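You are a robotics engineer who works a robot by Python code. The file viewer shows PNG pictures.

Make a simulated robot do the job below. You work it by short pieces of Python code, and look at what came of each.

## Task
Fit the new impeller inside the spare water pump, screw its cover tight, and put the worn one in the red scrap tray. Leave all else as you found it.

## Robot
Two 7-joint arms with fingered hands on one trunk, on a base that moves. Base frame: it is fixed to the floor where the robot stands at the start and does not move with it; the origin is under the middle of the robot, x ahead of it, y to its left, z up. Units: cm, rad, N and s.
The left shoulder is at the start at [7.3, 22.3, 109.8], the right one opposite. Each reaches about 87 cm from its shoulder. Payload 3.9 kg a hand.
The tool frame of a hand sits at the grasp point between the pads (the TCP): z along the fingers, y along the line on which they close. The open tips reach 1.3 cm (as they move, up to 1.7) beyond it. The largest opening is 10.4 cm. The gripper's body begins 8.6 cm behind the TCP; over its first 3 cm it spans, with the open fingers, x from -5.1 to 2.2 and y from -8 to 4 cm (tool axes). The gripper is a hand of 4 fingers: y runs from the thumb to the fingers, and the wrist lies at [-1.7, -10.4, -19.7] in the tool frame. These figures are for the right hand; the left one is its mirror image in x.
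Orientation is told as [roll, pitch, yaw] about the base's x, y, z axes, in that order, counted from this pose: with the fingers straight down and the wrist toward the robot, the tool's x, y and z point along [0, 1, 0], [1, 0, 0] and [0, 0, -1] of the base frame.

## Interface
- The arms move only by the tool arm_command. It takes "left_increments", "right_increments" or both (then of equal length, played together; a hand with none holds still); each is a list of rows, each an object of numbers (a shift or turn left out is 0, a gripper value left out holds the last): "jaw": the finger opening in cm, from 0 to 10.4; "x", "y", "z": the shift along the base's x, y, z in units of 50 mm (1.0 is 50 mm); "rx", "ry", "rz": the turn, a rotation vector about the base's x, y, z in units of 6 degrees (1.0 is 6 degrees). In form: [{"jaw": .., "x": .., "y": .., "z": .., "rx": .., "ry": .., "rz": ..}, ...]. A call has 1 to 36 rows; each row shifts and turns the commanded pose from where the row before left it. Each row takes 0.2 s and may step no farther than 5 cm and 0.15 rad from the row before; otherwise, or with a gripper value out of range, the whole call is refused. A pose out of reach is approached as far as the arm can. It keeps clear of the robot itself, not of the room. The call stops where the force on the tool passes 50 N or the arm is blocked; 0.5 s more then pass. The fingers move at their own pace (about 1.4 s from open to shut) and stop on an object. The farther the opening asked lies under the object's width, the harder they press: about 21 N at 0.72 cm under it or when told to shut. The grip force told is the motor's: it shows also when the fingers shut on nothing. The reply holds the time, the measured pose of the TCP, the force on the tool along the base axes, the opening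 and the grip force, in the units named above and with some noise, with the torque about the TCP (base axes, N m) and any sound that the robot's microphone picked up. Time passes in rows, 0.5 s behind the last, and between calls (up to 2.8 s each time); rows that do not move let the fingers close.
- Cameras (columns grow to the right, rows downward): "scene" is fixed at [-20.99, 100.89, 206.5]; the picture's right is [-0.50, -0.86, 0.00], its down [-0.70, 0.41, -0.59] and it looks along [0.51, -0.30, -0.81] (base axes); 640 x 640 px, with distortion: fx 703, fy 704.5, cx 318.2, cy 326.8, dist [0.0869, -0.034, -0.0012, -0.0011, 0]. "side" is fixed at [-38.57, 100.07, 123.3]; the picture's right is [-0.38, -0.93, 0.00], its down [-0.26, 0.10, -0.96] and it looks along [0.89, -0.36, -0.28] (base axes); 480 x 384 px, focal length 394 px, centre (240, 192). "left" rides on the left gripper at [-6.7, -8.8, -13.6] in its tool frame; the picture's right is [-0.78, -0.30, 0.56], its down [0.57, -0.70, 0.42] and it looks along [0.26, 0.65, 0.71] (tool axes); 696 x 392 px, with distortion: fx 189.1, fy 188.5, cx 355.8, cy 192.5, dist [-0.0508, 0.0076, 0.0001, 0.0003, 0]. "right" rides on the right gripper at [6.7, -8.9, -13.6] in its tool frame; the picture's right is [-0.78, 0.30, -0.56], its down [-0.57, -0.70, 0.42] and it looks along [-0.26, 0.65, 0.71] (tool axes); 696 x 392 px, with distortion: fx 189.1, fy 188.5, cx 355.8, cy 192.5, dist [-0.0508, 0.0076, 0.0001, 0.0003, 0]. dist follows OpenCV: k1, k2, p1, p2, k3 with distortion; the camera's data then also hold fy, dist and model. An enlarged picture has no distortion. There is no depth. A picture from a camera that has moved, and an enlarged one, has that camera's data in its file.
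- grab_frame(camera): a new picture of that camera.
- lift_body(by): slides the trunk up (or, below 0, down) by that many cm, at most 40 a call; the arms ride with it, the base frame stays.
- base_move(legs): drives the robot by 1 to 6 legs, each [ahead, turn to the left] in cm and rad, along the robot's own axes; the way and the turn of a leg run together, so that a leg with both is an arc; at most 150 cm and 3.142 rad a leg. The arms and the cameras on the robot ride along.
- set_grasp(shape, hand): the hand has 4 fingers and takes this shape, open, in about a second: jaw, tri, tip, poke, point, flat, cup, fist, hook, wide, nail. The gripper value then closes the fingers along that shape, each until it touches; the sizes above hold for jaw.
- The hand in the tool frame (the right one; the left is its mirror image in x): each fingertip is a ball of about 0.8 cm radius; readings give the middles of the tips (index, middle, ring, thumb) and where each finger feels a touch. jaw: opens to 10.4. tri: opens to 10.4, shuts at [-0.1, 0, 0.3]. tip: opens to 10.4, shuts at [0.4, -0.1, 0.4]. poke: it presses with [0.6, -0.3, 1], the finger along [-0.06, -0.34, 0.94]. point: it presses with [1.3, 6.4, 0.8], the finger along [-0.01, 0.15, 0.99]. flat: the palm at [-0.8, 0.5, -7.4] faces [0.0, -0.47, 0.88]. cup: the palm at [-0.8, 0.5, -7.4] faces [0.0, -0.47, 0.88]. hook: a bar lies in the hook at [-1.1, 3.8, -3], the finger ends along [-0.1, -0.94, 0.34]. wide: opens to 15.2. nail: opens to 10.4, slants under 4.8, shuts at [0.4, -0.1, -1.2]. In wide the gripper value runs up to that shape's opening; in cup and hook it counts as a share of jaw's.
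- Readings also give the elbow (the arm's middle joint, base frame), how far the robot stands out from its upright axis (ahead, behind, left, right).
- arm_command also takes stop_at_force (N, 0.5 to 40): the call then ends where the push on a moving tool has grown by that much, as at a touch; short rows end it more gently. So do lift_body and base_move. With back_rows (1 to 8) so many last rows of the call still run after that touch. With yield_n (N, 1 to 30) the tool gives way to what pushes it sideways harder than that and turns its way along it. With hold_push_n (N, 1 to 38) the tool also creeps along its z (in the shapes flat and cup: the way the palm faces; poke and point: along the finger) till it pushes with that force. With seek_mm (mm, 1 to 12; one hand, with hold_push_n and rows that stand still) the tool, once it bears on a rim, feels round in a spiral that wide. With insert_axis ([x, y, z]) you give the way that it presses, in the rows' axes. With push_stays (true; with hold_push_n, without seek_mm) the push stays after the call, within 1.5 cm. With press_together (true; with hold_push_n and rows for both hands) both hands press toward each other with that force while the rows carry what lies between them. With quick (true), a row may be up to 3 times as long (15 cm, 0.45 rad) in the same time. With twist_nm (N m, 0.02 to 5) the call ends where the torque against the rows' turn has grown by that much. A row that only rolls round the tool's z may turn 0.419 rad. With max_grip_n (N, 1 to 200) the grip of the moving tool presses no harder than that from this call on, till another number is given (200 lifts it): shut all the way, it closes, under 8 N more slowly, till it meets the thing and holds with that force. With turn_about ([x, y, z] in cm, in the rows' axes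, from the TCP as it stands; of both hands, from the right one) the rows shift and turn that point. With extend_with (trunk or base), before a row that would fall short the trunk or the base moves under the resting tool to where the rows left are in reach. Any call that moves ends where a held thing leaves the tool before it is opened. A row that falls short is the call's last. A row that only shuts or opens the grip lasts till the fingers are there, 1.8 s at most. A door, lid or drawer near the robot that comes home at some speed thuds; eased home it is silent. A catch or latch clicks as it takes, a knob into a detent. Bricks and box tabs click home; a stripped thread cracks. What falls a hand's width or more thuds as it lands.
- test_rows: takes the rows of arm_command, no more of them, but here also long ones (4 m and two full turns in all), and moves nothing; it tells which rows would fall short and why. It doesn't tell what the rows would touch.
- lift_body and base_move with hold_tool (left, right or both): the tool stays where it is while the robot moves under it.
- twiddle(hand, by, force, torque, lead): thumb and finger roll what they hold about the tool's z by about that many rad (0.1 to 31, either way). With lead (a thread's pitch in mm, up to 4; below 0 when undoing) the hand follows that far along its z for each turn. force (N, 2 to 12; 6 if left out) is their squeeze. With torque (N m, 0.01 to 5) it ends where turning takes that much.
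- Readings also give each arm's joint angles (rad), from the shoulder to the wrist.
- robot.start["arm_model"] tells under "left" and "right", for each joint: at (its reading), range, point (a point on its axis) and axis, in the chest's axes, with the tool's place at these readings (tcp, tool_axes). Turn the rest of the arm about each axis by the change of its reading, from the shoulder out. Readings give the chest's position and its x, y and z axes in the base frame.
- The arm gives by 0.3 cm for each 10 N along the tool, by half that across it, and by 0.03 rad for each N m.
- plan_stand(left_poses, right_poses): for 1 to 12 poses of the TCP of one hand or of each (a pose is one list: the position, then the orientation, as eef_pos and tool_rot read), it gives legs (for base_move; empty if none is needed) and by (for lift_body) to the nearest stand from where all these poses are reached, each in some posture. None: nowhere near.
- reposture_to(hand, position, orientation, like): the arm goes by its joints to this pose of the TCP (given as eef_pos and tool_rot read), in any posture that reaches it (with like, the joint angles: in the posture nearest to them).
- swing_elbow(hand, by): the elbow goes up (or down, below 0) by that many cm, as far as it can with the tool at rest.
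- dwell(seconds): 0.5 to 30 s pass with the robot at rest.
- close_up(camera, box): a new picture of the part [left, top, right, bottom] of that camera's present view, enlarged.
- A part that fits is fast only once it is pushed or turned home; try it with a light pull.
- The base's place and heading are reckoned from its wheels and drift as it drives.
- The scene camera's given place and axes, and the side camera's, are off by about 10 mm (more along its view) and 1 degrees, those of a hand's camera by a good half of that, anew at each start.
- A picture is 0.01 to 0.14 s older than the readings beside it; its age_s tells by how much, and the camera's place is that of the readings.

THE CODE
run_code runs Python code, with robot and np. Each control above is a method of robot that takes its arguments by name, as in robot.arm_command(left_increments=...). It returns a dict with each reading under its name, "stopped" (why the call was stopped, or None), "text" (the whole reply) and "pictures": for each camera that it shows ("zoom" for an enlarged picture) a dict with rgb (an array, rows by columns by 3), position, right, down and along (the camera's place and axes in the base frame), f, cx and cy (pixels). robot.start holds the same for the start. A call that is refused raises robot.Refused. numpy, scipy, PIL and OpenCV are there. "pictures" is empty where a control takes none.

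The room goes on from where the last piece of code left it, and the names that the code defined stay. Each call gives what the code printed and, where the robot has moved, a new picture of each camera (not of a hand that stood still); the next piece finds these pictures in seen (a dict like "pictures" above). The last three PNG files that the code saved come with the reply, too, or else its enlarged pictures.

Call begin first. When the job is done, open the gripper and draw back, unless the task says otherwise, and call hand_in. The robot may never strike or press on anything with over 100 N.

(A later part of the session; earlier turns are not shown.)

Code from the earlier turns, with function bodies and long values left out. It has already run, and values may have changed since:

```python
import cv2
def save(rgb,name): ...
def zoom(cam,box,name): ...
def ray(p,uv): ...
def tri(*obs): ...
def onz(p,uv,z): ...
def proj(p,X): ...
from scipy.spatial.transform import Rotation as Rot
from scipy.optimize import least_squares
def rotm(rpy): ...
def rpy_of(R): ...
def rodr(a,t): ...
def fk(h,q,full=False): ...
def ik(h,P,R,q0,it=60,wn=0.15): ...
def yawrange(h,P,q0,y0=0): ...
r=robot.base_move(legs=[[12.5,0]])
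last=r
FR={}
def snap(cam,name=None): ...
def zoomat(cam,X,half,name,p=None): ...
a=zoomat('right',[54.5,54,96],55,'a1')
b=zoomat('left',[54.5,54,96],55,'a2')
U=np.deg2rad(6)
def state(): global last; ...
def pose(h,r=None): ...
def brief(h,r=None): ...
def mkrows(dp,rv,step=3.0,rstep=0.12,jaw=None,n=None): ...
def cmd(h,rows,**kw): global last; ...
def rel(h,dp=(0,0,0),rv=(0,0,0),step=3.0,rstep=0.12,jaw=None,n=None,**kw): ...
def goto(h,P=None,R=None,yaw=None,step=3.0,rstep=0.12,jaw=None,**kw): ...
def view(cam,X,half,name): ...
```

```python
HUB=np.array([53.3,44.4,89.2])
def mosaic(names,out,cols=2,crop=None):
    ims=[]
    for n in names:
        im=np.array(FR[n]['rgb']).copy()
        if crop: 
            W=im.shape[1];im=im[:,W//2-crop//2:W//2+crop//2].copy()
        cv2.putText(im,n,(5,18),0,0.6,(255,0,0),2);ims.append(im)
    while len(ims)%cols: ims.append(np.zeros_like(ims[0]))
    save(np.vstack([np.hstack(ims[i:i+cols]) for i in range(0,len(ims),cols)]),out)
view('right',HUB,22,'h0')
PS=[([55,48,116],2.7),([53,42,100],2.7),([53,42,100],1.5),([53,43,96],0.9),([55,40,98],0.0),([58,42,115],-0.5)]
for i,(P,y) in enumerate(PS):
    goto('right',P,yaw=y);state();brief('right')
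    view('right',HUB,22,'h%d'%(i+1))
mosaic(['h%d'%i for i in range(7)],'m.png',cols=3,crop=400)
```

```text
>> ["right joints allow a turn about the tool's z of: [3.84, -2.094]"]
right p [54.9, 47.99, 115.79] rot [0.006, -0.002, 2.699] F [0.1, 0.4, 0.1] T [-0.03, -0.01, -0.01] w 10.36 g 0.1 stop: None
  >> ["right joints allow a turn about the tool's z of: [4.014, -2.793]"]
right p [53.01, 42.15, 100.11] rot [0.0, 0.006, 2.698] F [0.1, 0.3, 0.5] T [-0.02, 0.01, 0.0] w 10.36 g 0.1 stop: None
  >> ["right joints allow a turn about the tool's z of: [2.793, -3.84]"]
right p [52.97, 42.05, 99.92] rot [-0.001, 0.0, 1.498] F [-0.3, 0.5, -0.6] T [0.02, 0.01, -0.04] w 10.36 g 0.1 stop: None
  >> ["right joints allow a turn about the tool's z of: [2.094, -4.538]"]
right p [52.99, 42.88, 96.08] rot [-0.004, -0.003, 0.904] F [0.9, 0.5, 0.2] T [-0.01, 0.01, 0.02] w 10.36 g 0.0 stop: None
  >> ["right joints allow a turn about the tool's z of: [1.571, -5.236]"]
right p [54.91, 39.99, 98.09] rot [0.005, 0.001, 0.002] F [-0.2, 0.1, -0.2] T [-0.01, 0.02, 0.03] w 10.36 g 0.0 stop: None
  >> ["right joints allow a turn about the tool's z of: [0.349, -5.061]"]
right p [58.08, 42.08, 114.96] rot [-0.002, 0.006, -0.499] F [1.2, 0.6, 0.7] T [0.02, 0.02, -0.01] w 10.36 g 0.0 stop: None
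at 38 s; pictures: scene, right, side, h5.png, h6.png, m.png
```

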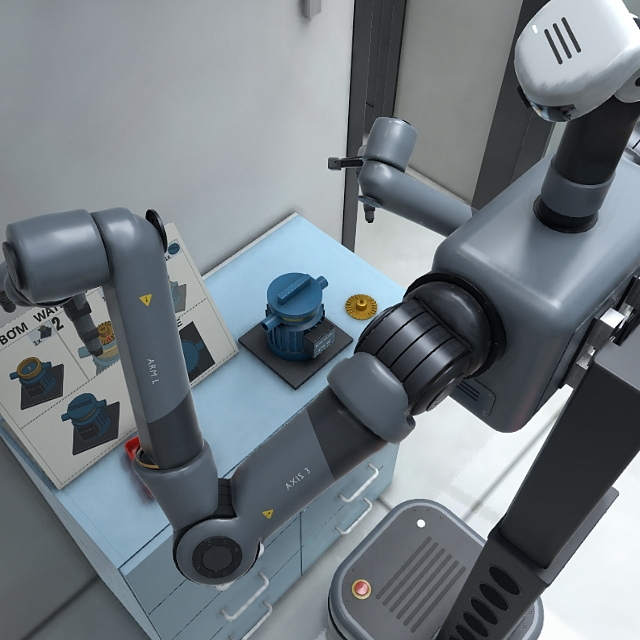

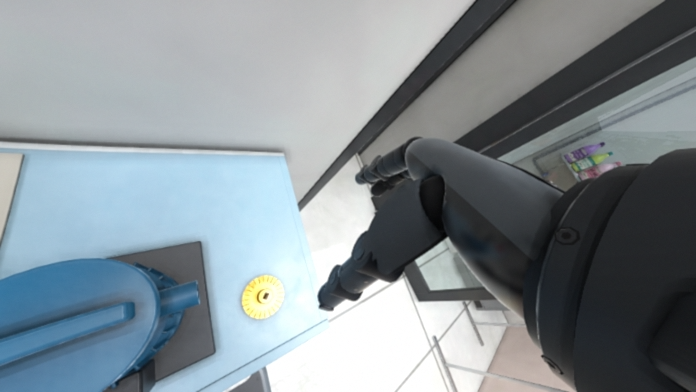

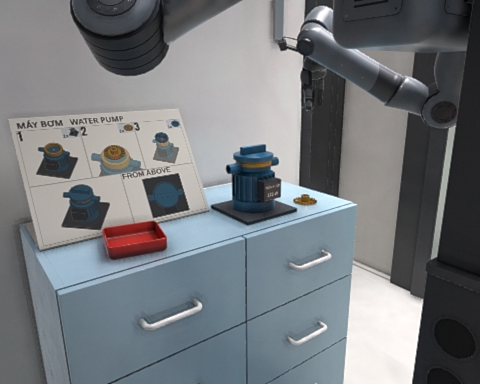

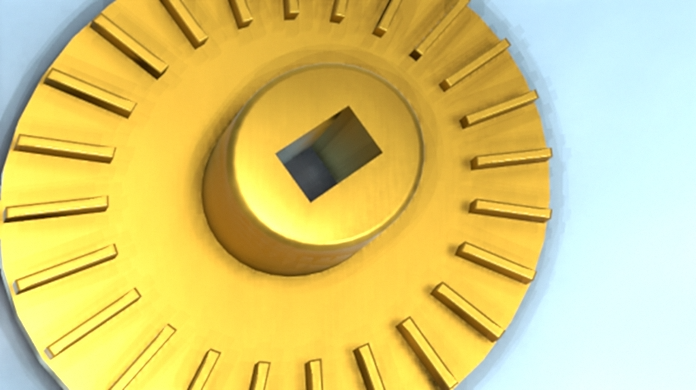

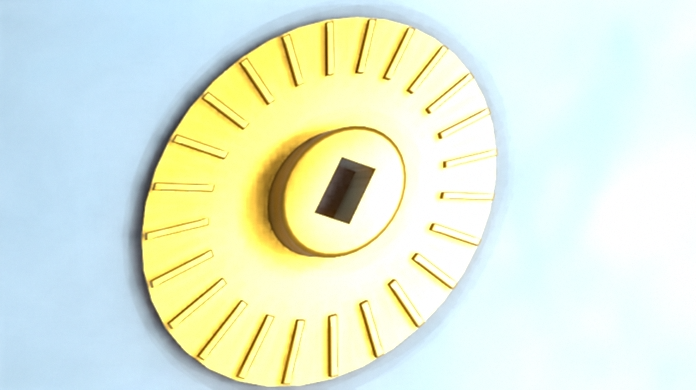

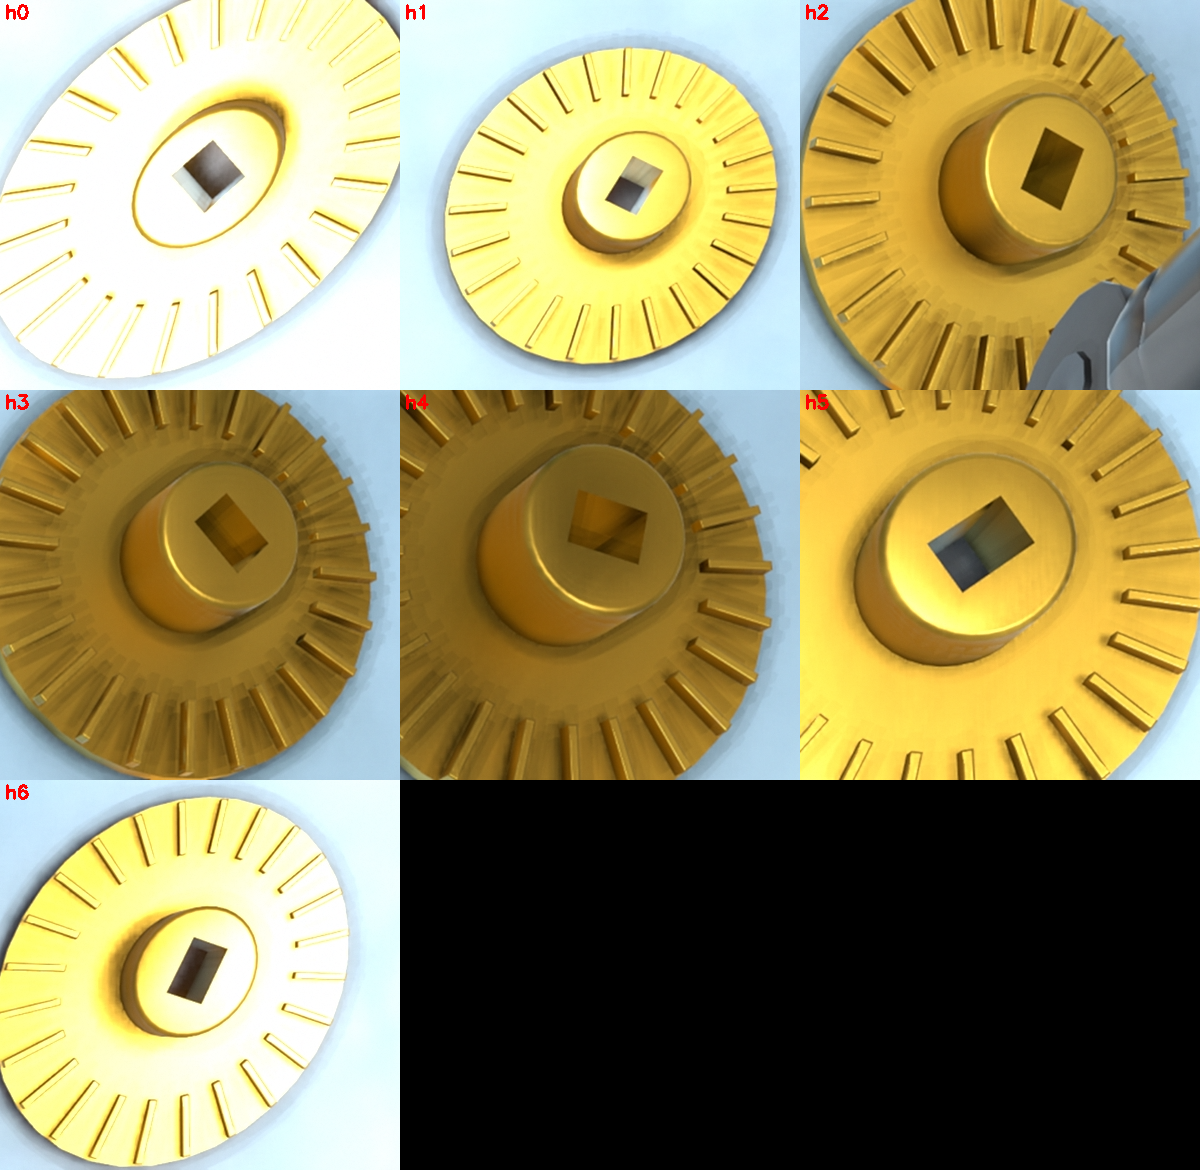

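```python
lab={'h0':[(213,141),(244,175),(207,212),(171,176)],
'h1':[(231,155),(264,169),(237,214),(204,201)],
'h2':[(245,127),(283,149),(261,210),(222,187)],
'h3':[(227,103),(268,155),(236,183),(194,130)],
'h4':[(176,100),(247,123),(238,174),(168,151)],
'h5':[(200,106),(234,152),(162,202),(127,154)],
'h6':[(194,157),(228,168),(201,223),(167,212)]}
lab={k:np.array(v,float)+[148,0] for k,v in lab.items()}
CAL={'right':np.zeros(6),'left':np.zeros(6),'scene':np.zeros(6),'side':np.zeros(6)}
def corr(p,c=None,cam=None):
    c=CAL[cam or p['cam']] if c is None else c
    Rc=np.array([p['right'],p['down'],p['along']],float).T
    q=dict(p);q['position']=np.array(p['position'])+Rc@c[:3]
    R2=Rc@Rot.from_rotvec(c[3:6]).as_matrix()
    q['right'],q['down'],q['along']=R2.T
    return q
def pj(p,X):
    X=np.atleast_2d(X)-np.array(p['position'])
    z=X@np.array(p['along'])
    return np.stack([p['cx']+p['f']*(X@np.array(p['right']))/z,p['cy']+p['f']*(X@np.array(p['down']))/z],1)
def rect(c,ang,a,b):
    u=np.array([np.cos(ang),np.sin(ang),0]);v=np.array([-np.sin(ang),np.cos(ang),0])
    return np.array([c+u*a/2*s+v*b/2*t for s,t in((1,1),(1,-1),(-1,-1),(-1,1))])
for k in lab:
    W=np.array([onz(FR[k],uv,89.3) for uv in lab[k]]);e=[W[(i+1)%4]-W[i] for i in range(4)]
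    print(k,W.mean(0),[(round(np.linalg.norm(x),2),round(np.degrees(np.arctan2(x[1],x[0]))%180)) for x in e])
single=[('a1',(405,271)),('c1',(421,279)),('c2',(255,321))]
pts2={'pf':[('a1',(291,302)),('c1',(282,312)),('c2',(226,194))],'pb':[('a1',(397,104)),('c1',(421,111)),('c2',(452,207))],'pl':[('a1',(90,222)),('c1',(21,213)),('c2',(312,4))]}
def res(x):
    out=[];c=x[:6]
    for k in lab:
        p=corr(FR[k],c);uv=pj(p,rect(x[6:9],x[9],x[10],x[11]))
        best=min([np.roll(lab[k][::s],i,0) for s in(1,-1) for i in range(4)],key=lambda L:np.sum(((L-L.mean(0))-(uv-uv.mean(0)))**2))
        d=uv-best;out+=list(d.mean(0)/3)+list((d-d.mean(0)).ravel()/1.5)
    for k,uv in single: out+=list((pj(corr(FR[k],c),x[6:9])[0]-uv)/2)
    for j,n in enumerate(pts2):
        for k,uv in pts2[n]: out+=list((pj(corr(FR[k],c),x[12+3*j:15+3*j])[0]-uv)/3)
    out+=list(c[:3]/0.6)+list(c[3:]/0.012)
    return np.array(out)
best=None
for a0 in(0,0.8,1.6,2.4):
    s=least_squares(res,np.r_[np.zeros(6),HUB,a0,0.9,0.6,46,51,88,62,55,88,42,67,88])
    if best is None or s.cost<best.cost:best=s
np.set_printoptions(precision=3,suppress=True)
print(best.cost,best.x);print(np.sqrt(np.diag(np.linalg.inv(best.jac.T@best.jac))));print(best.fun[:70].reshape(7,10)[:,:2]*3,best.fun[70:])
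```

```text
h0 [53.14 44.67 89.3 ] [(np.float64(1.0), 157), (np.float64(0.73), 72), (np.float64(1.08), 159), (np.float64(0.76), 65)]
h1 [52.99 44.81 89.3 ] [(np.float64(0.79), 70), (np.float64(1.08), 157), (np.float64(0.77), 70), (np.float64(1.09), 158)]
h2 [52.81 45.16 89.3 ] [(np.float64(0.78), 66), (np.float64(1.08), 157), (np.float64(0.78), 65), (np.float64(1.07), 157)]
h3 [53.26 45.31 89.3 ] [(np.float64(1.11), 155), (np.float64(0.78), 64), (np.float64(1.11), 155), (np.float64(0.78), 64)]
h4 [53.49 45.23 89.3 ] [(np.float64(1.13), 158), (np.float64(0.78), 67), (np.float64(1.1), 157), (np.float64(0.76), 69)]
h5 [53.57 44.97 89.3 ] [(np.float64(0.77), 67), (np.float64(1.1), 157), (np.float64(0.77), 67), (np.float64(1.09), 157)]
h6 [53.36 44.72 89.3 ] [(np.float64(0.76), 68), (np.float64(1.07), 156), (np.float64(0.74), 67), (np.float64(1.06), 156)]
13.342420415824176 [ 0.132  0.326  0.075  0.002  0.     0.006 53.21  44.795 90.076  2.732
  1.051  0.743 46.397 51.063 89.252 62.646 55.665 88.79  41.78  67.204
 89.062]
[0.342 0.26  0.434 0.003 0.004 0.002 0.021 0.025 0.6   0.008 0.01  0.01
 0.13  0.143 1.303 0.384 0.179 1.56  0.17  0.222 0.98 ]
[[ 0.417 -1.381]
 [-0.483 -1.166]
 [-3.92   1.054]
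 [-0.786 -1.086]
 [ 3.734 -1.605]
 [ 0.077  0.557]
 [-1.406  3.491]] [ 0.074 -0.354  0.617  0.838  0.236 -0.156 -0.138 -0.384  0.292  0.321
 -0.136 -0.226 -0.167 -0.167  0.437  0.58   0.175 -0.362 -0.002 -0.256
  0.081  0.62   0.465 -0.27   0.22   0.543  0.125  0.171  0.037  0.54 ]
at 38 s; pictures: none, as the robot has not moved
```

```python
CAL['right']=best.x[:6].copy()
COV=np.array([52.1,61.5,105.0])
PS=[([56,55,116],0.0),([52,61.5,113],0.27),([50,63,113],1.5),([52,61.5,113],2.7),([44,53,113],1.1)]
for i,(P,y) in enumerate(PS):
    goto('right',P,yaw=y);state();brief('right')
    view('right',COV,62,'k%d'%i)
    if i==4: view('right',HUB,30,'h7')
mosaic(['k%d'%i for i in range(5)]+['h7'],'m.png',cols=2)
```

```text
>> ["right joints allow a turn about the tool's z of: [0.349, -4.712]"]
right p [55.92, 54.92, 116.09] rot [0.001, -0.007, -0.001] F [0.3, 0.8, -1.6] T [0.0, -0.01, 0.0] w 10.36 g 0.1 stop: None
  >> ["right joints allow a turn about the tool's z of: [0.524, -4.538]"]
right p [52.11, 61.43, 112.9] rot [-0.002, 0.004, 0.268] F [0.3, 0.6, -0.2] T [-0.01, -0.02, 0.0] w 10.36 g 0.1 stop: None
  >> ["right joints allow a turn about the tool's z of: [1.745, -3.316]"]
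right p [50.1, 63.01, 113.03] rot [0.0, -0.004, 1.498] F [0.0, 0.2, -0.1] T [0.01, 0.0, 0.03] w 10.36 g 0.2 stop: None
  >> ["right joints allow a turn about the tool's z of: [2.967, -2.094]"]
right p [51.98, 61.5, 112.99] rot [-0.002, 0.0, 2.702] F [0.2, -0.2, 1.2] T [0.0, 0.01, 0.03] w 10.36 g 0.1 stop: None
  >> ["right joints allow a turn about the tool's z of: [1.571, -4.189]"]
right p [43.96, 52.9, 112.94] rot [0.002, 0.003, 1.1] F [-0.5, 0.8, 0.5] T [0.02, -0.02, 0.01] w 10.36 g 0.1 stop: None
at 53 s; pictures: scene, right, side, k4.png, h7.png, m.png
```

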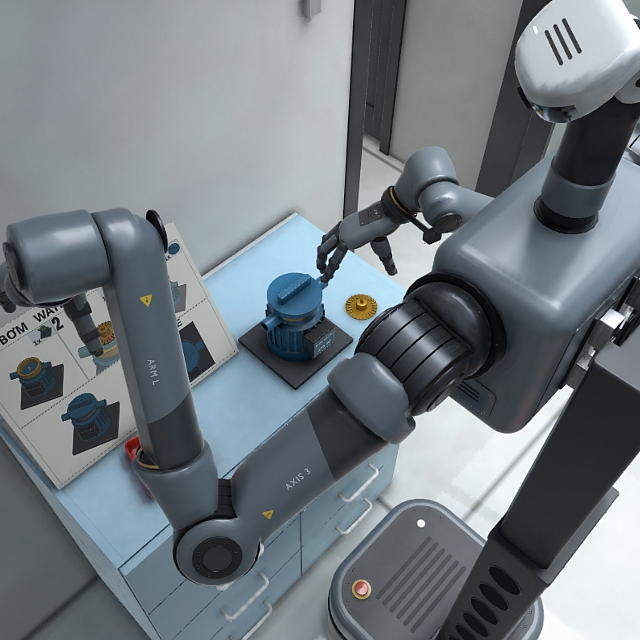

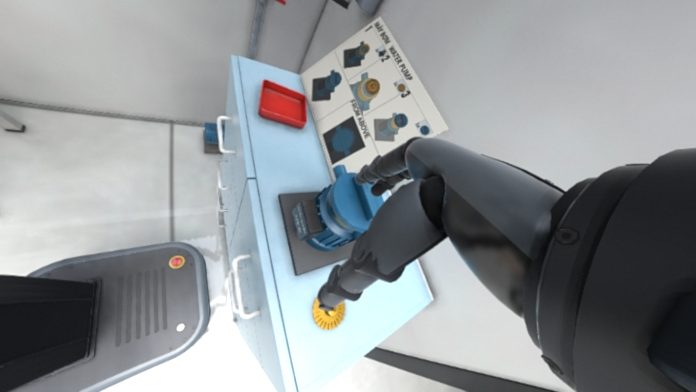

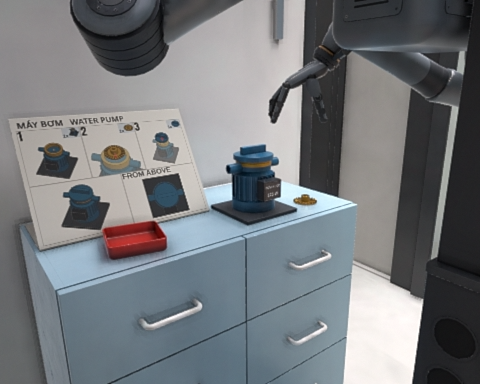

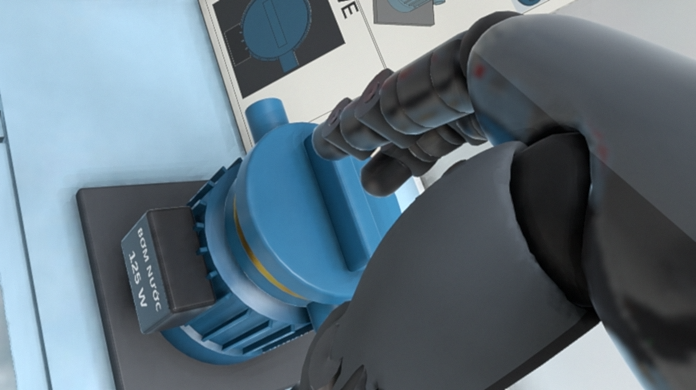

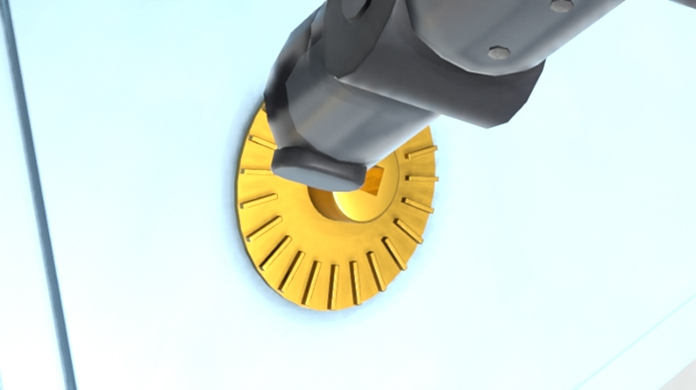

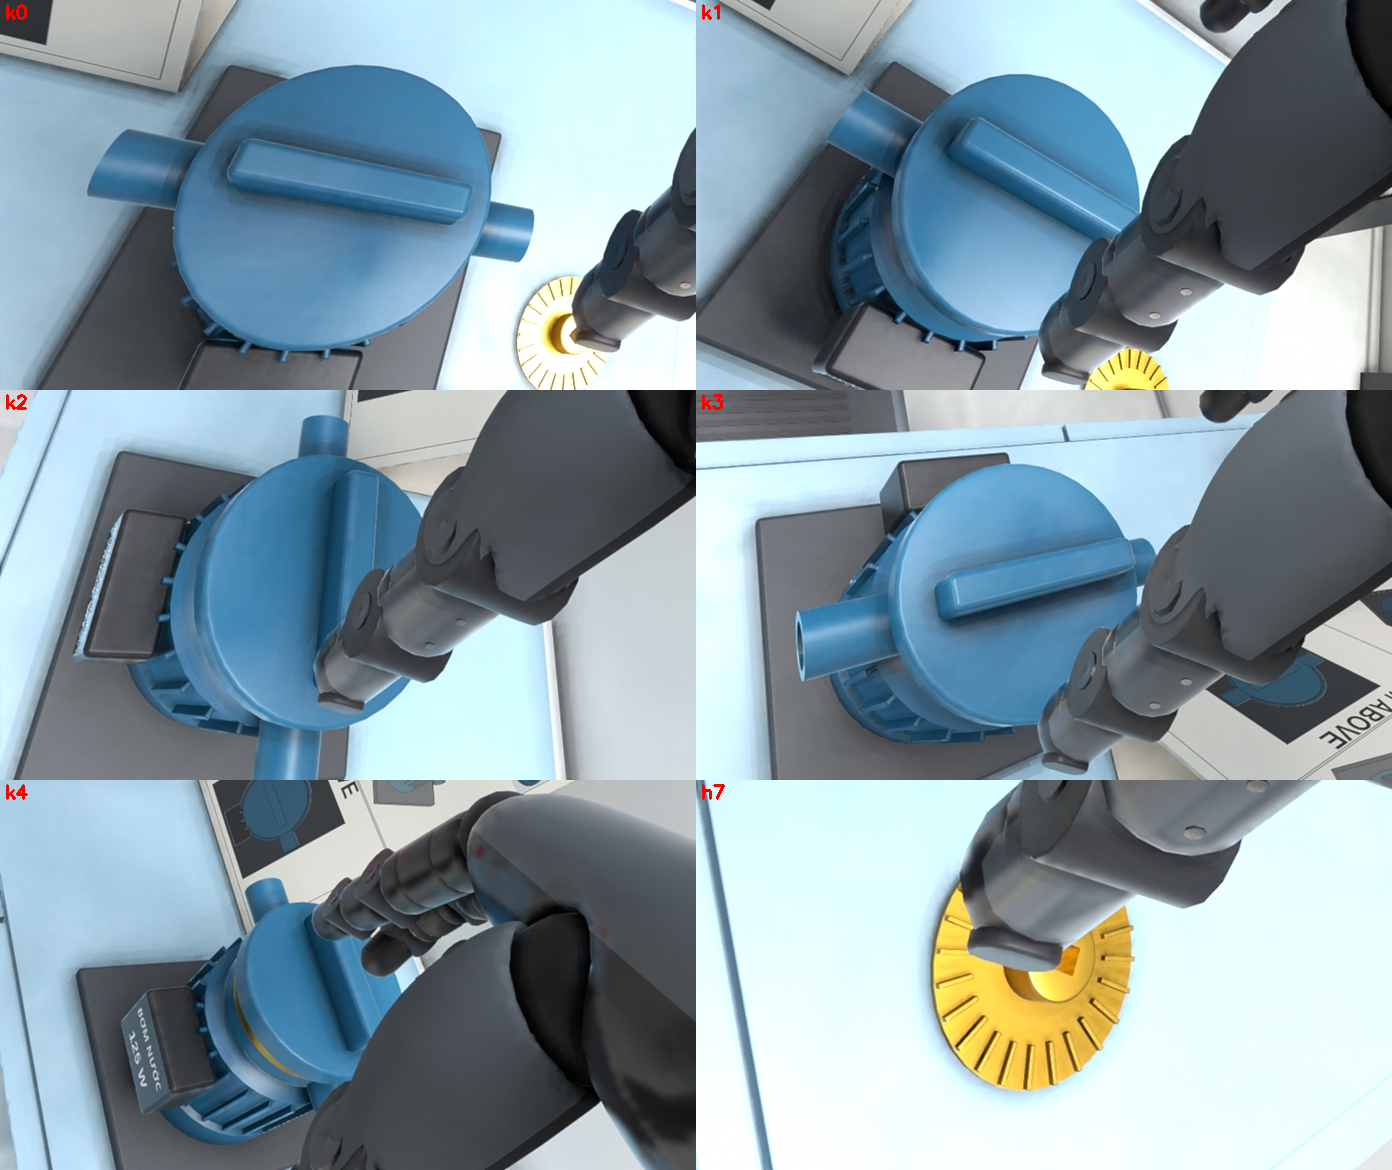

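```python
HUB=np.array([53.2,44.8,89.8])
goto('right',[46,40,112],yaw=0.2)
PS=[([46,39,97],0.2),([53,32,98],1.5),([58,41,97],3.0),([53,34,110],3.0)]
for i,(P,y) in enumerate(PS):
    goto('right',P,yaw=y);state();brief('right')
    view('right',HUB,22,'h%d'%(i+8))
mosaic(['h%d'%i for i in range(8,12)],'m.png',cols=2,crop=400)
```

```text
>> ["right hand out of reach, approached as far as the arm can: row 3 (row 3: the arm would meet the robot's body; short by 1.6 cm and 0.105 rad)", "right joints allow a turn about the tool's z of: [0.0, -4.363]"]
  >> ["right joints allow a turn about the tool's z of: [0.349, -5.411]"]
right p [45.95, 39.09, 96.82] rot [0.002, 0.001, 0.199] F [-0.2, 0.8, 0.1] T [-0.03, 0.01, 0.0] w 10.36 g 0.0 stop: None
  >> ["right joints allow a turn about the tool's z of: [2.443, -3.665]"]
right p [52.95, 31.94, 98.15] rot [-0.004, -0.001, 1.497] F [0.2, -0.1, -0.5] T [-0.02, 0.03, 0.0] w 10.36 g 0.0 stop: None
  >> ["right joints allow a turn about the tool's z of: [4.014, -1.396]"]
right p [58.09, 41.11, 96.99] rot [0.001, -0.002, 3.005] F [-0.1, 0.5, -0.3] T [-0.02, -0.03, 0.02] w 10.36 g 0.1 stop: None
  >> ["right joints allow a turn about the tool's z of: [1.745, -1.571]"]
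right p [52.98, 34.01, 110.05] rot [-0.001, 0.003, 2.996] F [0.3, 0.4, -0.6] T [0.03, 0.01, 0.0] w 10.36 g 0.0 stop: None
at 65 s; pictures: scene, right, side, h10.png, h11.png, m.png
```

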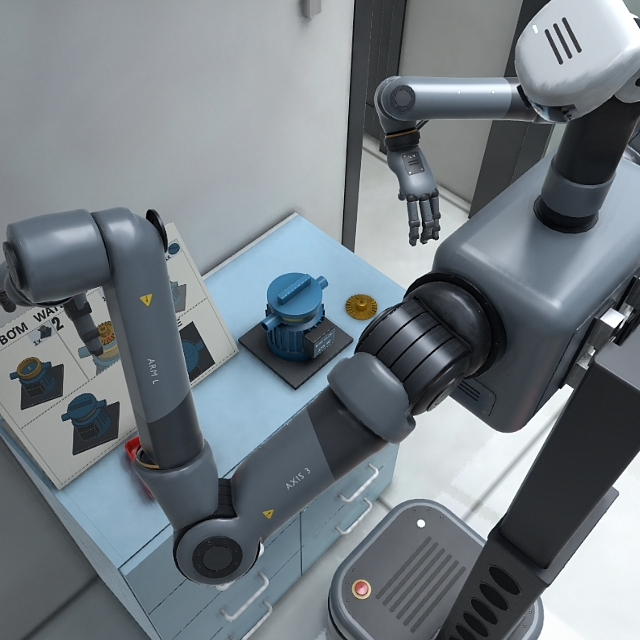

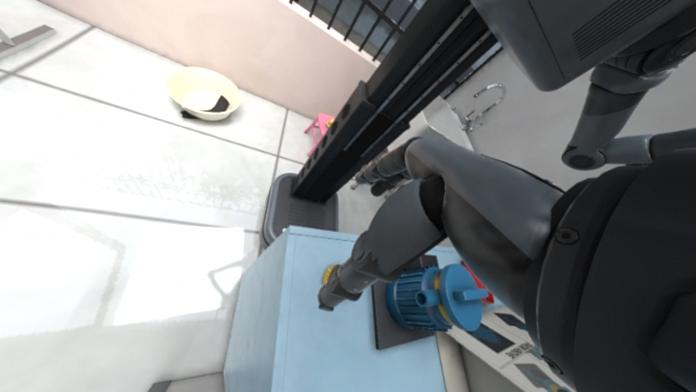

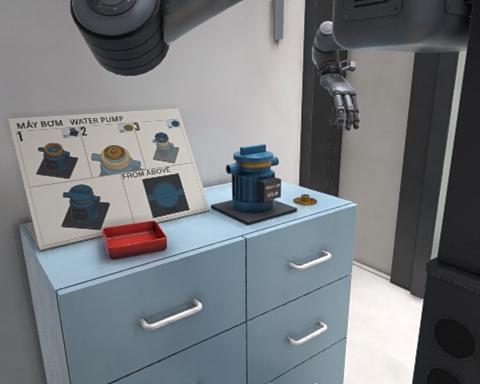

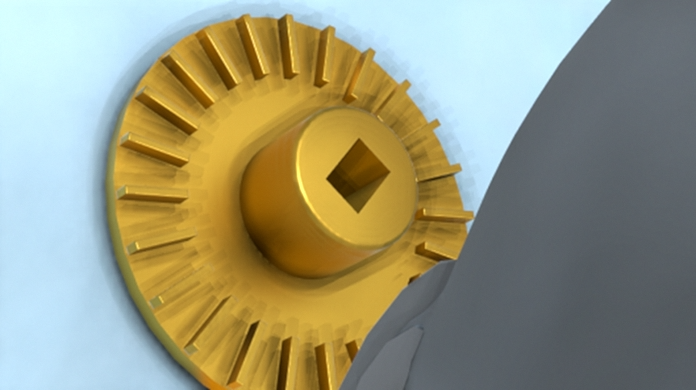

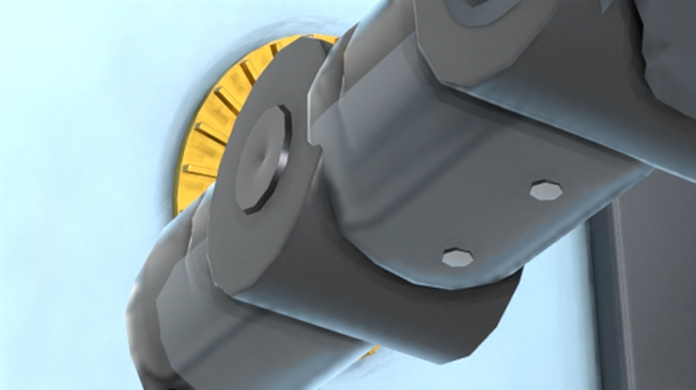

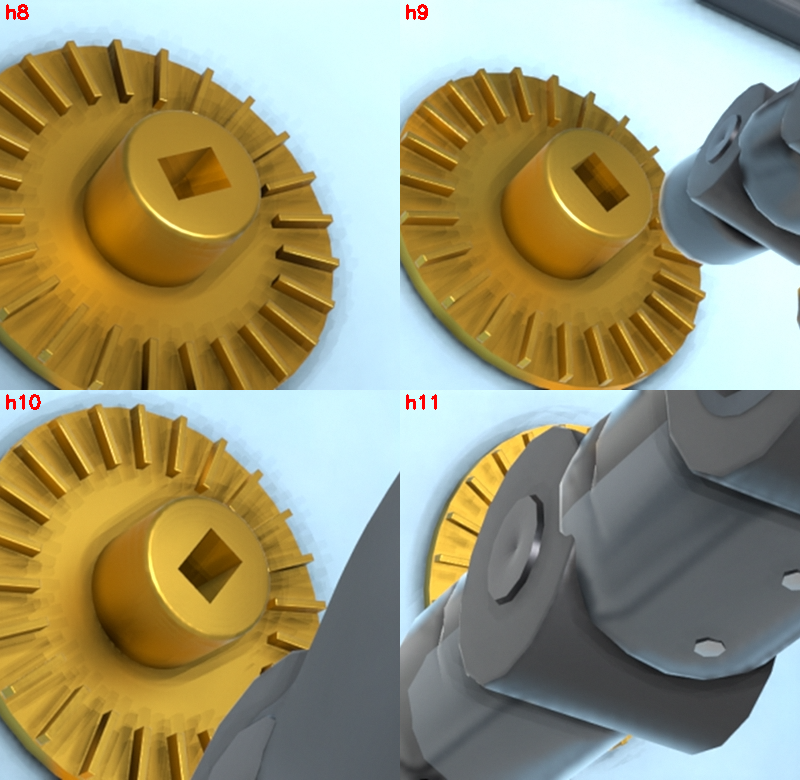

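```python
for k,v in {'h8':[(211,147),(231,186),(177,200),(157,159)],'h9':[(194,149),(230,196),(209,212),(172,165)],'h10':[(211,137),(242,172),(210,213),(178,179)]}.items(): lab[k]=np.array(v,float)+[148,0]
pts2['pl']+= [('k2',(118,62)),('k4',(77,189))];pts2['pf']+=[('k3',(59,128))];pts2['pb']+=[('k0',(501,133))]
pts2['pbl']=[('k0',(227,65)),('k1',(195,62)),('a1',(243,27))]
s=least_squares(res,np.r_[best.x,58,72,89]);best=s
print(s.cost,s.x);print(np.sqrt(np.diag(np.linalg.inv(s.jac.T@s.jac))));print(s.fun[:100].reshape(10,10)[:,:2]*3,s.fun[100:])
CAL['right']=s.x[:6].copy()
def circ(c,r,n=90):
    t=np.linspace(0,2*np.pi,n);return np.array(c)+r*np.stack([np.cos(t),np.sin(t),0*t],1)
cp={'k0':[(360,65),(300,75),(240,106),(440,83),(478,130),(490,190),(470,258),(420,313),(360,340)],'k1':[(322,74),(264,90),(394,99),(434,160),(204,200),(229,270),(284,320)],'k3':[(314,74),(374,89),(419,130),(244,100)],'k2':[(310,66),(380,76),(208,230),(228,296)],'k4':[(290,122),(245,190),(265,255)]}
def cres(x):
    return np.array([np.linalg.norm(onz(corr(FR[k]),uv,x[2])[:2]-x[:2])-x[3] for k in cp for uv in cp[k]])
sc=least_squares(cres,[52,61.5,104.5,5]);print(sc.x,sc.fun)
for n,o in {'L1':[('k0',(245,141)),('k1',(279,118)),('k2',(378,82))],'R1':[('k0',(471,188)),('k3',(262,224))],'R2':[('k0',(461,215)),('k3',(252,186))],'L2':[('k0',(234,173)),('k1',(263,144)),('k2',(346,84))]}.items():
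    print(n,tri(*[(corr(FR[k]),uv) for k,uv in o]))
def overlay(name,curves,cam=None):
    p=corr(FR[name],cam=cam);im=np.array(p['rgb']).copy()
    for C in curves:
        uv=pj(p,C);cv2.polylines(im,[np.round(uv*16).astype(np.int32)],True,(255,0,0),1,cv2.LINE_AA,4)
    FR[name+'o']=dict(rgb=im);return name+'o'
mosaic([overlay(k,[circ(sc.x[:3],sc.x[3]),rect(sc.x[:3]+[0,0,1.6],0.27+np.pi/2,7.6,1.4)]) for k in ['k0','k1','k2','k3']],'m.png')
```

```text
22.041711813737415 [ 0.151  0.274  0.063  0.     0.001  0.008 53.202 44.808 90.132  2.728
  1.056  0.742 46.39  51.009 89.511 62.629 55.634 88.734 41.727 67.29
 88.807 57.758 71.8   89.166]
[0.334 0.258 0.427 0.002 0.003 0.002 0.019 0.019 0.593 0.007 0.009 0.008
 0.125 0.097 0.904 0.304 0.14  1.098 0.095 0.171 0.738 0.318 0.235 1.151]
[[ 1.024 -1.418]
 [-0.16  -1.677]
 [-3.092  0.219]
 [-1.197 -2.338]
 [ 2.819 -2.442]
 [-1.74   1.531]
 [-1.783  4.085]
 [ 5.915 -1.104]
 [-1.082  0.105]
 [-3.021  1.583]] [ 0.154 -0.665  0.618  0.78   0.327 -0.162  0.254 -0.253  0.467  0.68
 -0.546  0.036  0.769  0.489 -0.234 -0.167  0.34   0.744 -0.011 -0.293
  0.036 -0.324 -0.39  -0.313 -0.096  0.887  0.287 -0.152  0.662  0.625
 -0.061 -0.103  0.115  0.026  0.45   0.239 -0.835 -0.452  0.251  0.456
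  0.105  0.032  0.096  0.64 ]
[ 52.098  61.488 103.452   5.313] [-0.087 -0.063  0.011  0.082 -0.118 -0.122 -0.002  0.066 -0.006  0.006
  0.021  0.037 -0.092 -0.027 -0.254 -0.215  0.077 -0.054 -0.075  0.216
  0.078  0.34  -0.075  0.119 -0.022 -0.096  0.254]
L1 (array([ 51.349,  65.419, 106.003]), array([0.067, 0.036, 0.034]))
R1 (array([ 53.692,  57.915, 105.153]), array([0.057, 0.057]))
R2 (array([ 52.505,  57.577, 105.127]), array([0.131, 0.131]))
L2 (array([ 50.484,  65.116, 105.101]), array([0.075, 0.094, 0.15 ]))
at 65 s; pictures: m.png
```

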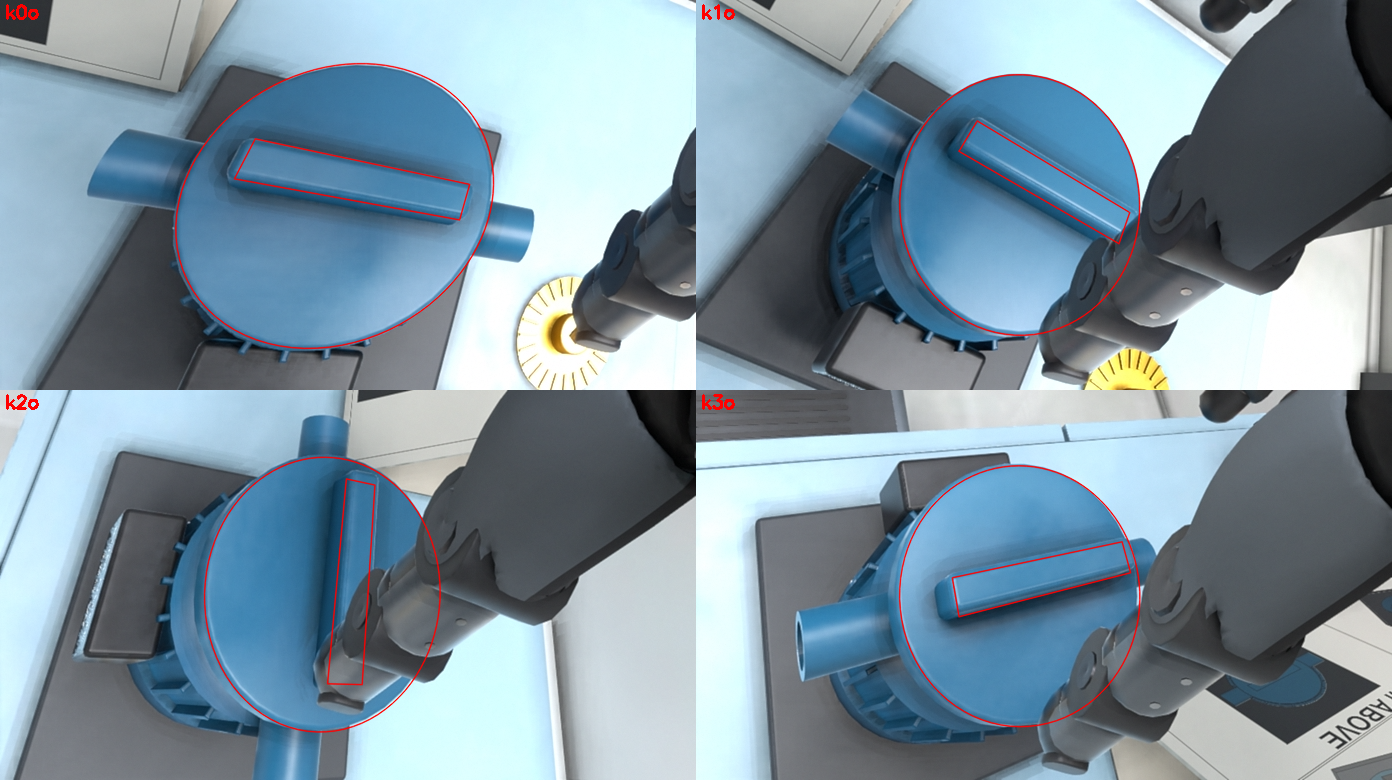

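```python
C=np.array([52.08,61.50])
goto('right',[54,50,114],yaw=1.6)
goto('right',[*C,112],yaw=0.27,jaw=4.5);state()
goto('right',[*C,107.5],yaw=0.27);state();brief('right');print(last['right_fingertips'])
rel('right',[0,0,-3.5],step=0.15,stop_at_force=3);brief('right')
print(last['text'])
z=view('right',[*C,104.5],60,'g0')
z=view('side',[51.7,61.5,107],35,'g1')
```

```text
>> ["right joints allow a turn about the tool's z of: [1.92, -3.142]"]
  >> ["right joints allow a turn about the tool's z of: [0.524, -4.538]"]
  >> ["right joints allow a turn about the tool's z of: [0.698, -4.538]"]
right p [52.05, 61.37, 107.51] rot [0.001, 0.003, 0.27] F [1.0, -0.1, 0.2] T [0.01, 0.02, 0.03] w 4.48 g 0.1 stop: None
[[1.0, 3.0, 0.38], [-1.13, 3.09, 0.38], [-3.24, 3.14, 0.05], [-0.02, -3.08, 0.27]]
  >> ["right joints allow a turn about the tool's z of: [0.873, -4.538]", "stopped in row 19 (right hand): the force on the tool changed by as much as was asked; the commanded pose now lies on the row's line, as far along as the tool got"]
right p [52.23, 61.41, 104.96] rot [0.001, 0.003, 0.27] F [0.3, 0.7, 0.1] T [-0.01, -0.04, 0.03] w 4.53 g 0.1 stop: stopped in row 19 (right hand): the force on the tool changed by as much as was asked; the commanded pose now lies on the row's line, as far along as the tool got
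time_s: 77.0
left_eef_pos: [35.01, 100.88, 139.33]
left_tool_rot: [0.0, -0.002, 0.281]
left_ft_force: [-0.8, 0.6, -0.3]
left_wrist_torque: [-0.01, -0.01, 0.01]
left_width: 10.39
left_grip_force: 0.1
left_shape: jaw
left_fingertips: [[-1.24, 5.92, 0.27], [1.06, 5.99, 0.4], [3.54, 6.03, -0.01], [-0.05, -6.11, 0.21]]
left_joint angles: [0.173, 0.939, 0.689, 2.285, 1.169, -2.009, 0.304]
left_elbow: [7.13, 95.14, 129.1]
right_eef_pos: [52.23, 61.41, 104.96]
right_tool_rot: [0.001, 0.003, 0.27]
right_ft_force: [0.3, 0.7, 0.1]
right_wrist_torque: [-0.01, -0.04, 0.03]
right_width: 4.53
right_grip_force: 0.1
right_shape: jaw
right_fingertips: [[1.0, 3.0, 0.38], [-1.14, 2.97, 0.31], [-3.24, 3.14, 0.05], [-0.02, -3.08, 0.27]]
right_touch: [[1.4, 3.05, 1.34], -, -, -]
right_joint angles: [0.422, 0.415, -1.101, 1.929, -0.054, -1.511, 1.271]
right_elbow: [35.65, 23.4, 119.43]
right joints allow a turn about the tool's z of: [0.873, -4.538]
trunk travel left (down, up): [-88.9, 5.1]
robot x, y, heading: [6.89, 46.8, 0.278]
stands out: [54.0, 24.2, 54.0, 37.1]
chest position: [7.09, 46.98, 143.64]
chest axes: [[0.9609, 0.2771, -0.0001], [-0.2771, 0.9609, -0.0001], [0.0001, 0.0001, 1.0]]
stopped in row 19 (right hand): the force on the tool changed by as much as was asked; the commanded pose now lies on the row's line, as far along as the tool got
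at 77 s; pictures: scene, right, side, g0.png, g1.png
```

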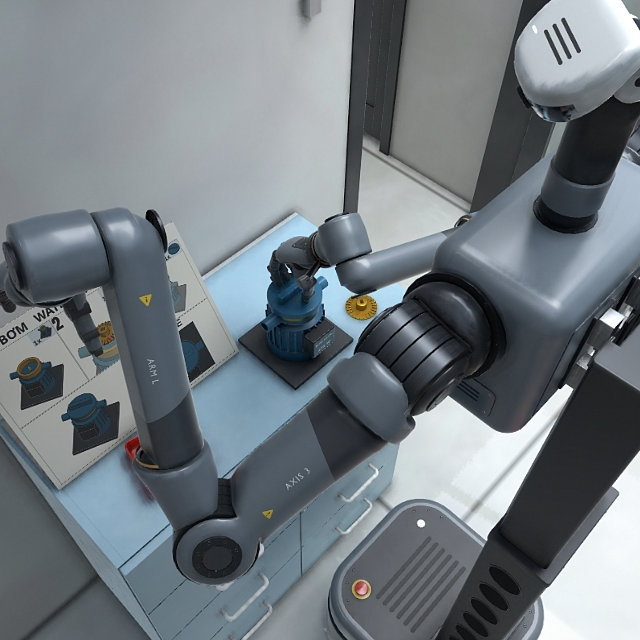

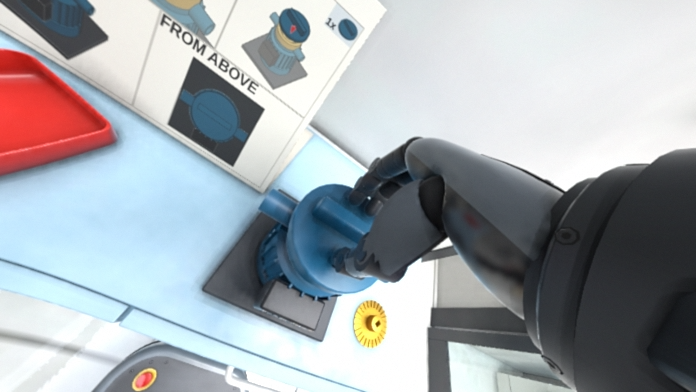

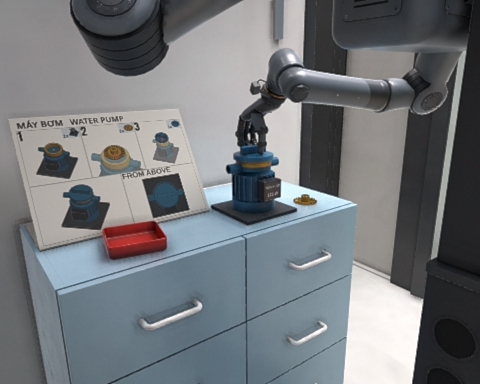

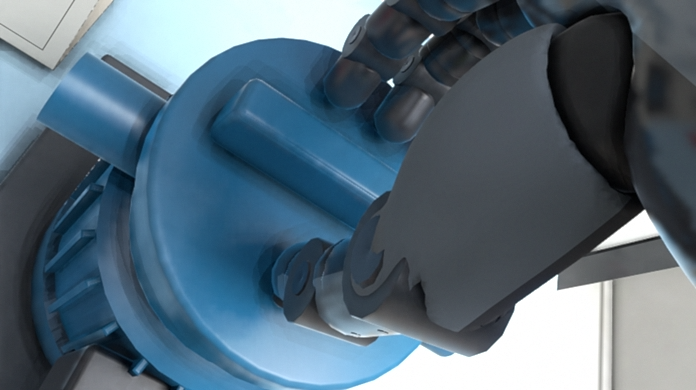

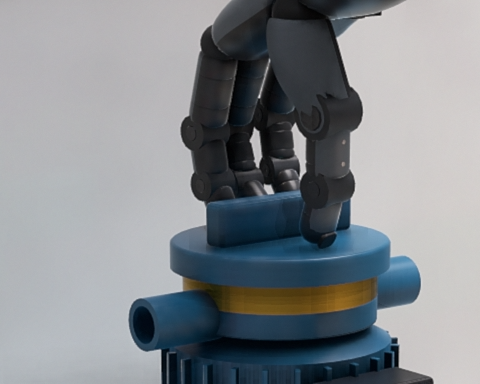

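```python
ref=zoom('scene',[230,250,390,400],'r0.png')
rel('right',[-0.05,0.05,0.15]);
rel('right',jaw=0,n=1);state();brief('right');print(last['right_fingertips'],last.get('right_touch'))
for i in range(3):
    rel('right',rv=[0,0,0.1],rstep=0.025,twist_nm=0.8);brief('right');print(last['right_fingertips'])
    if last['stopped']:break
z=view('right',[*C,104.5],60,'g0')
z=zoom('scene',[230,250,390,400],'r1.png')
```

```text
{'position': array([-20.99, 100.89, 206.5 ]), 'right': array([-0.504, -0.864,  0.   ]), 'down': array([-0.695,  0.406, -0.593]), 'along': array([ 0.512, -0.299, -0.805]), 'f': 2814.8, 'cx': 352.5, 'cy': 326.9, 'age_s': 0.076} (640, 640, 3)
  >> ["right joints allow a turn about the tool's z of: [0.873, -4.538]"]
  >> ["right joints allow a turn about the tool's z of: [0.873, -4.538]"]
right p [52.13, 61.47, 105.07] rot [0.001, 0.003, 0.274] F [1.6, 1.8, 0.4] T [-0.01, -0.07, 0.06] w 0.78 g 20.8 stop: None
[[0.83, 1.12, 0.42], [-1.11, 1.13, 0.46], [-3.03, 1.11, 0.12], [0.05, -1.41, 0.3]] [[0.83, 0.61, 0.39], [-1.11, 0.6, 0.37], [-3.07, 0.62, 0.05], [-0.02, -0.8, 0.33]]
  >> ["right joints allow a turn about the tool's z of: [1.047, -4.363]"]
right p [52.15, 61.4, 105.14] rot [-0.002, 0.001, 0.364] F [1.4, 0.6, 0.1] T [0.07, 0.0, -0.05] w 0.78 g 21.0 stop: None
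[[0.83, 1.12, 0.42], [-1.11, 1.13, 0.46], [-3.01, 0.84, 0.03], [0.08, -1.42, 0.3]]
  >> ["right joints allow a turn about the tool's z of: [1.047, -4.189]"]
right p [52.18, 61.38, 105.14] rot [-0.002, 0.001, 0.46] F [-0.3, -0.9, 1.2] T [0.0, -0.03, -0.19] w 0.81 g 20.8 stop: None
[[0.87, 1.13, 0.46], [-1.1, 1.07, 0.29], [-3.02, 0.67, 0.01], [0.16, -1.41, 0.31]]
  >> ["right joints allow a turn about the tool's z of: [1.222, -4.189]"]
right p [52.18, 61.35, 105.17] rot [-0.003, -0.003, 0.558] F [1.7, -0.9, 0.4] T [0.03, 0.0, -0.33] w 0.74 g 20.7 stop: None
[[0.84, 1.36, 0.41], [-1.16, 0.84, 0.34], [-2.93, 0.55, 0.03], [0.26, -1.33, 0.31]]
{'position': array([-20.99, 100.89, 206.5 ]), 'right': array([-0.504, -0.864,  0.   ]), 'down': array([-0.695,  0.406, -0.593]), 'along': array([ 0.512, -0.299, -0.805]), 'f': 2814.8, 'cx': 352.5, 'cy': 326.9, 'age_s': 0.05} (640, 640, 3)
at 84 s; pictures: scene, right, side, r0.png, g0.png, r1.png
```

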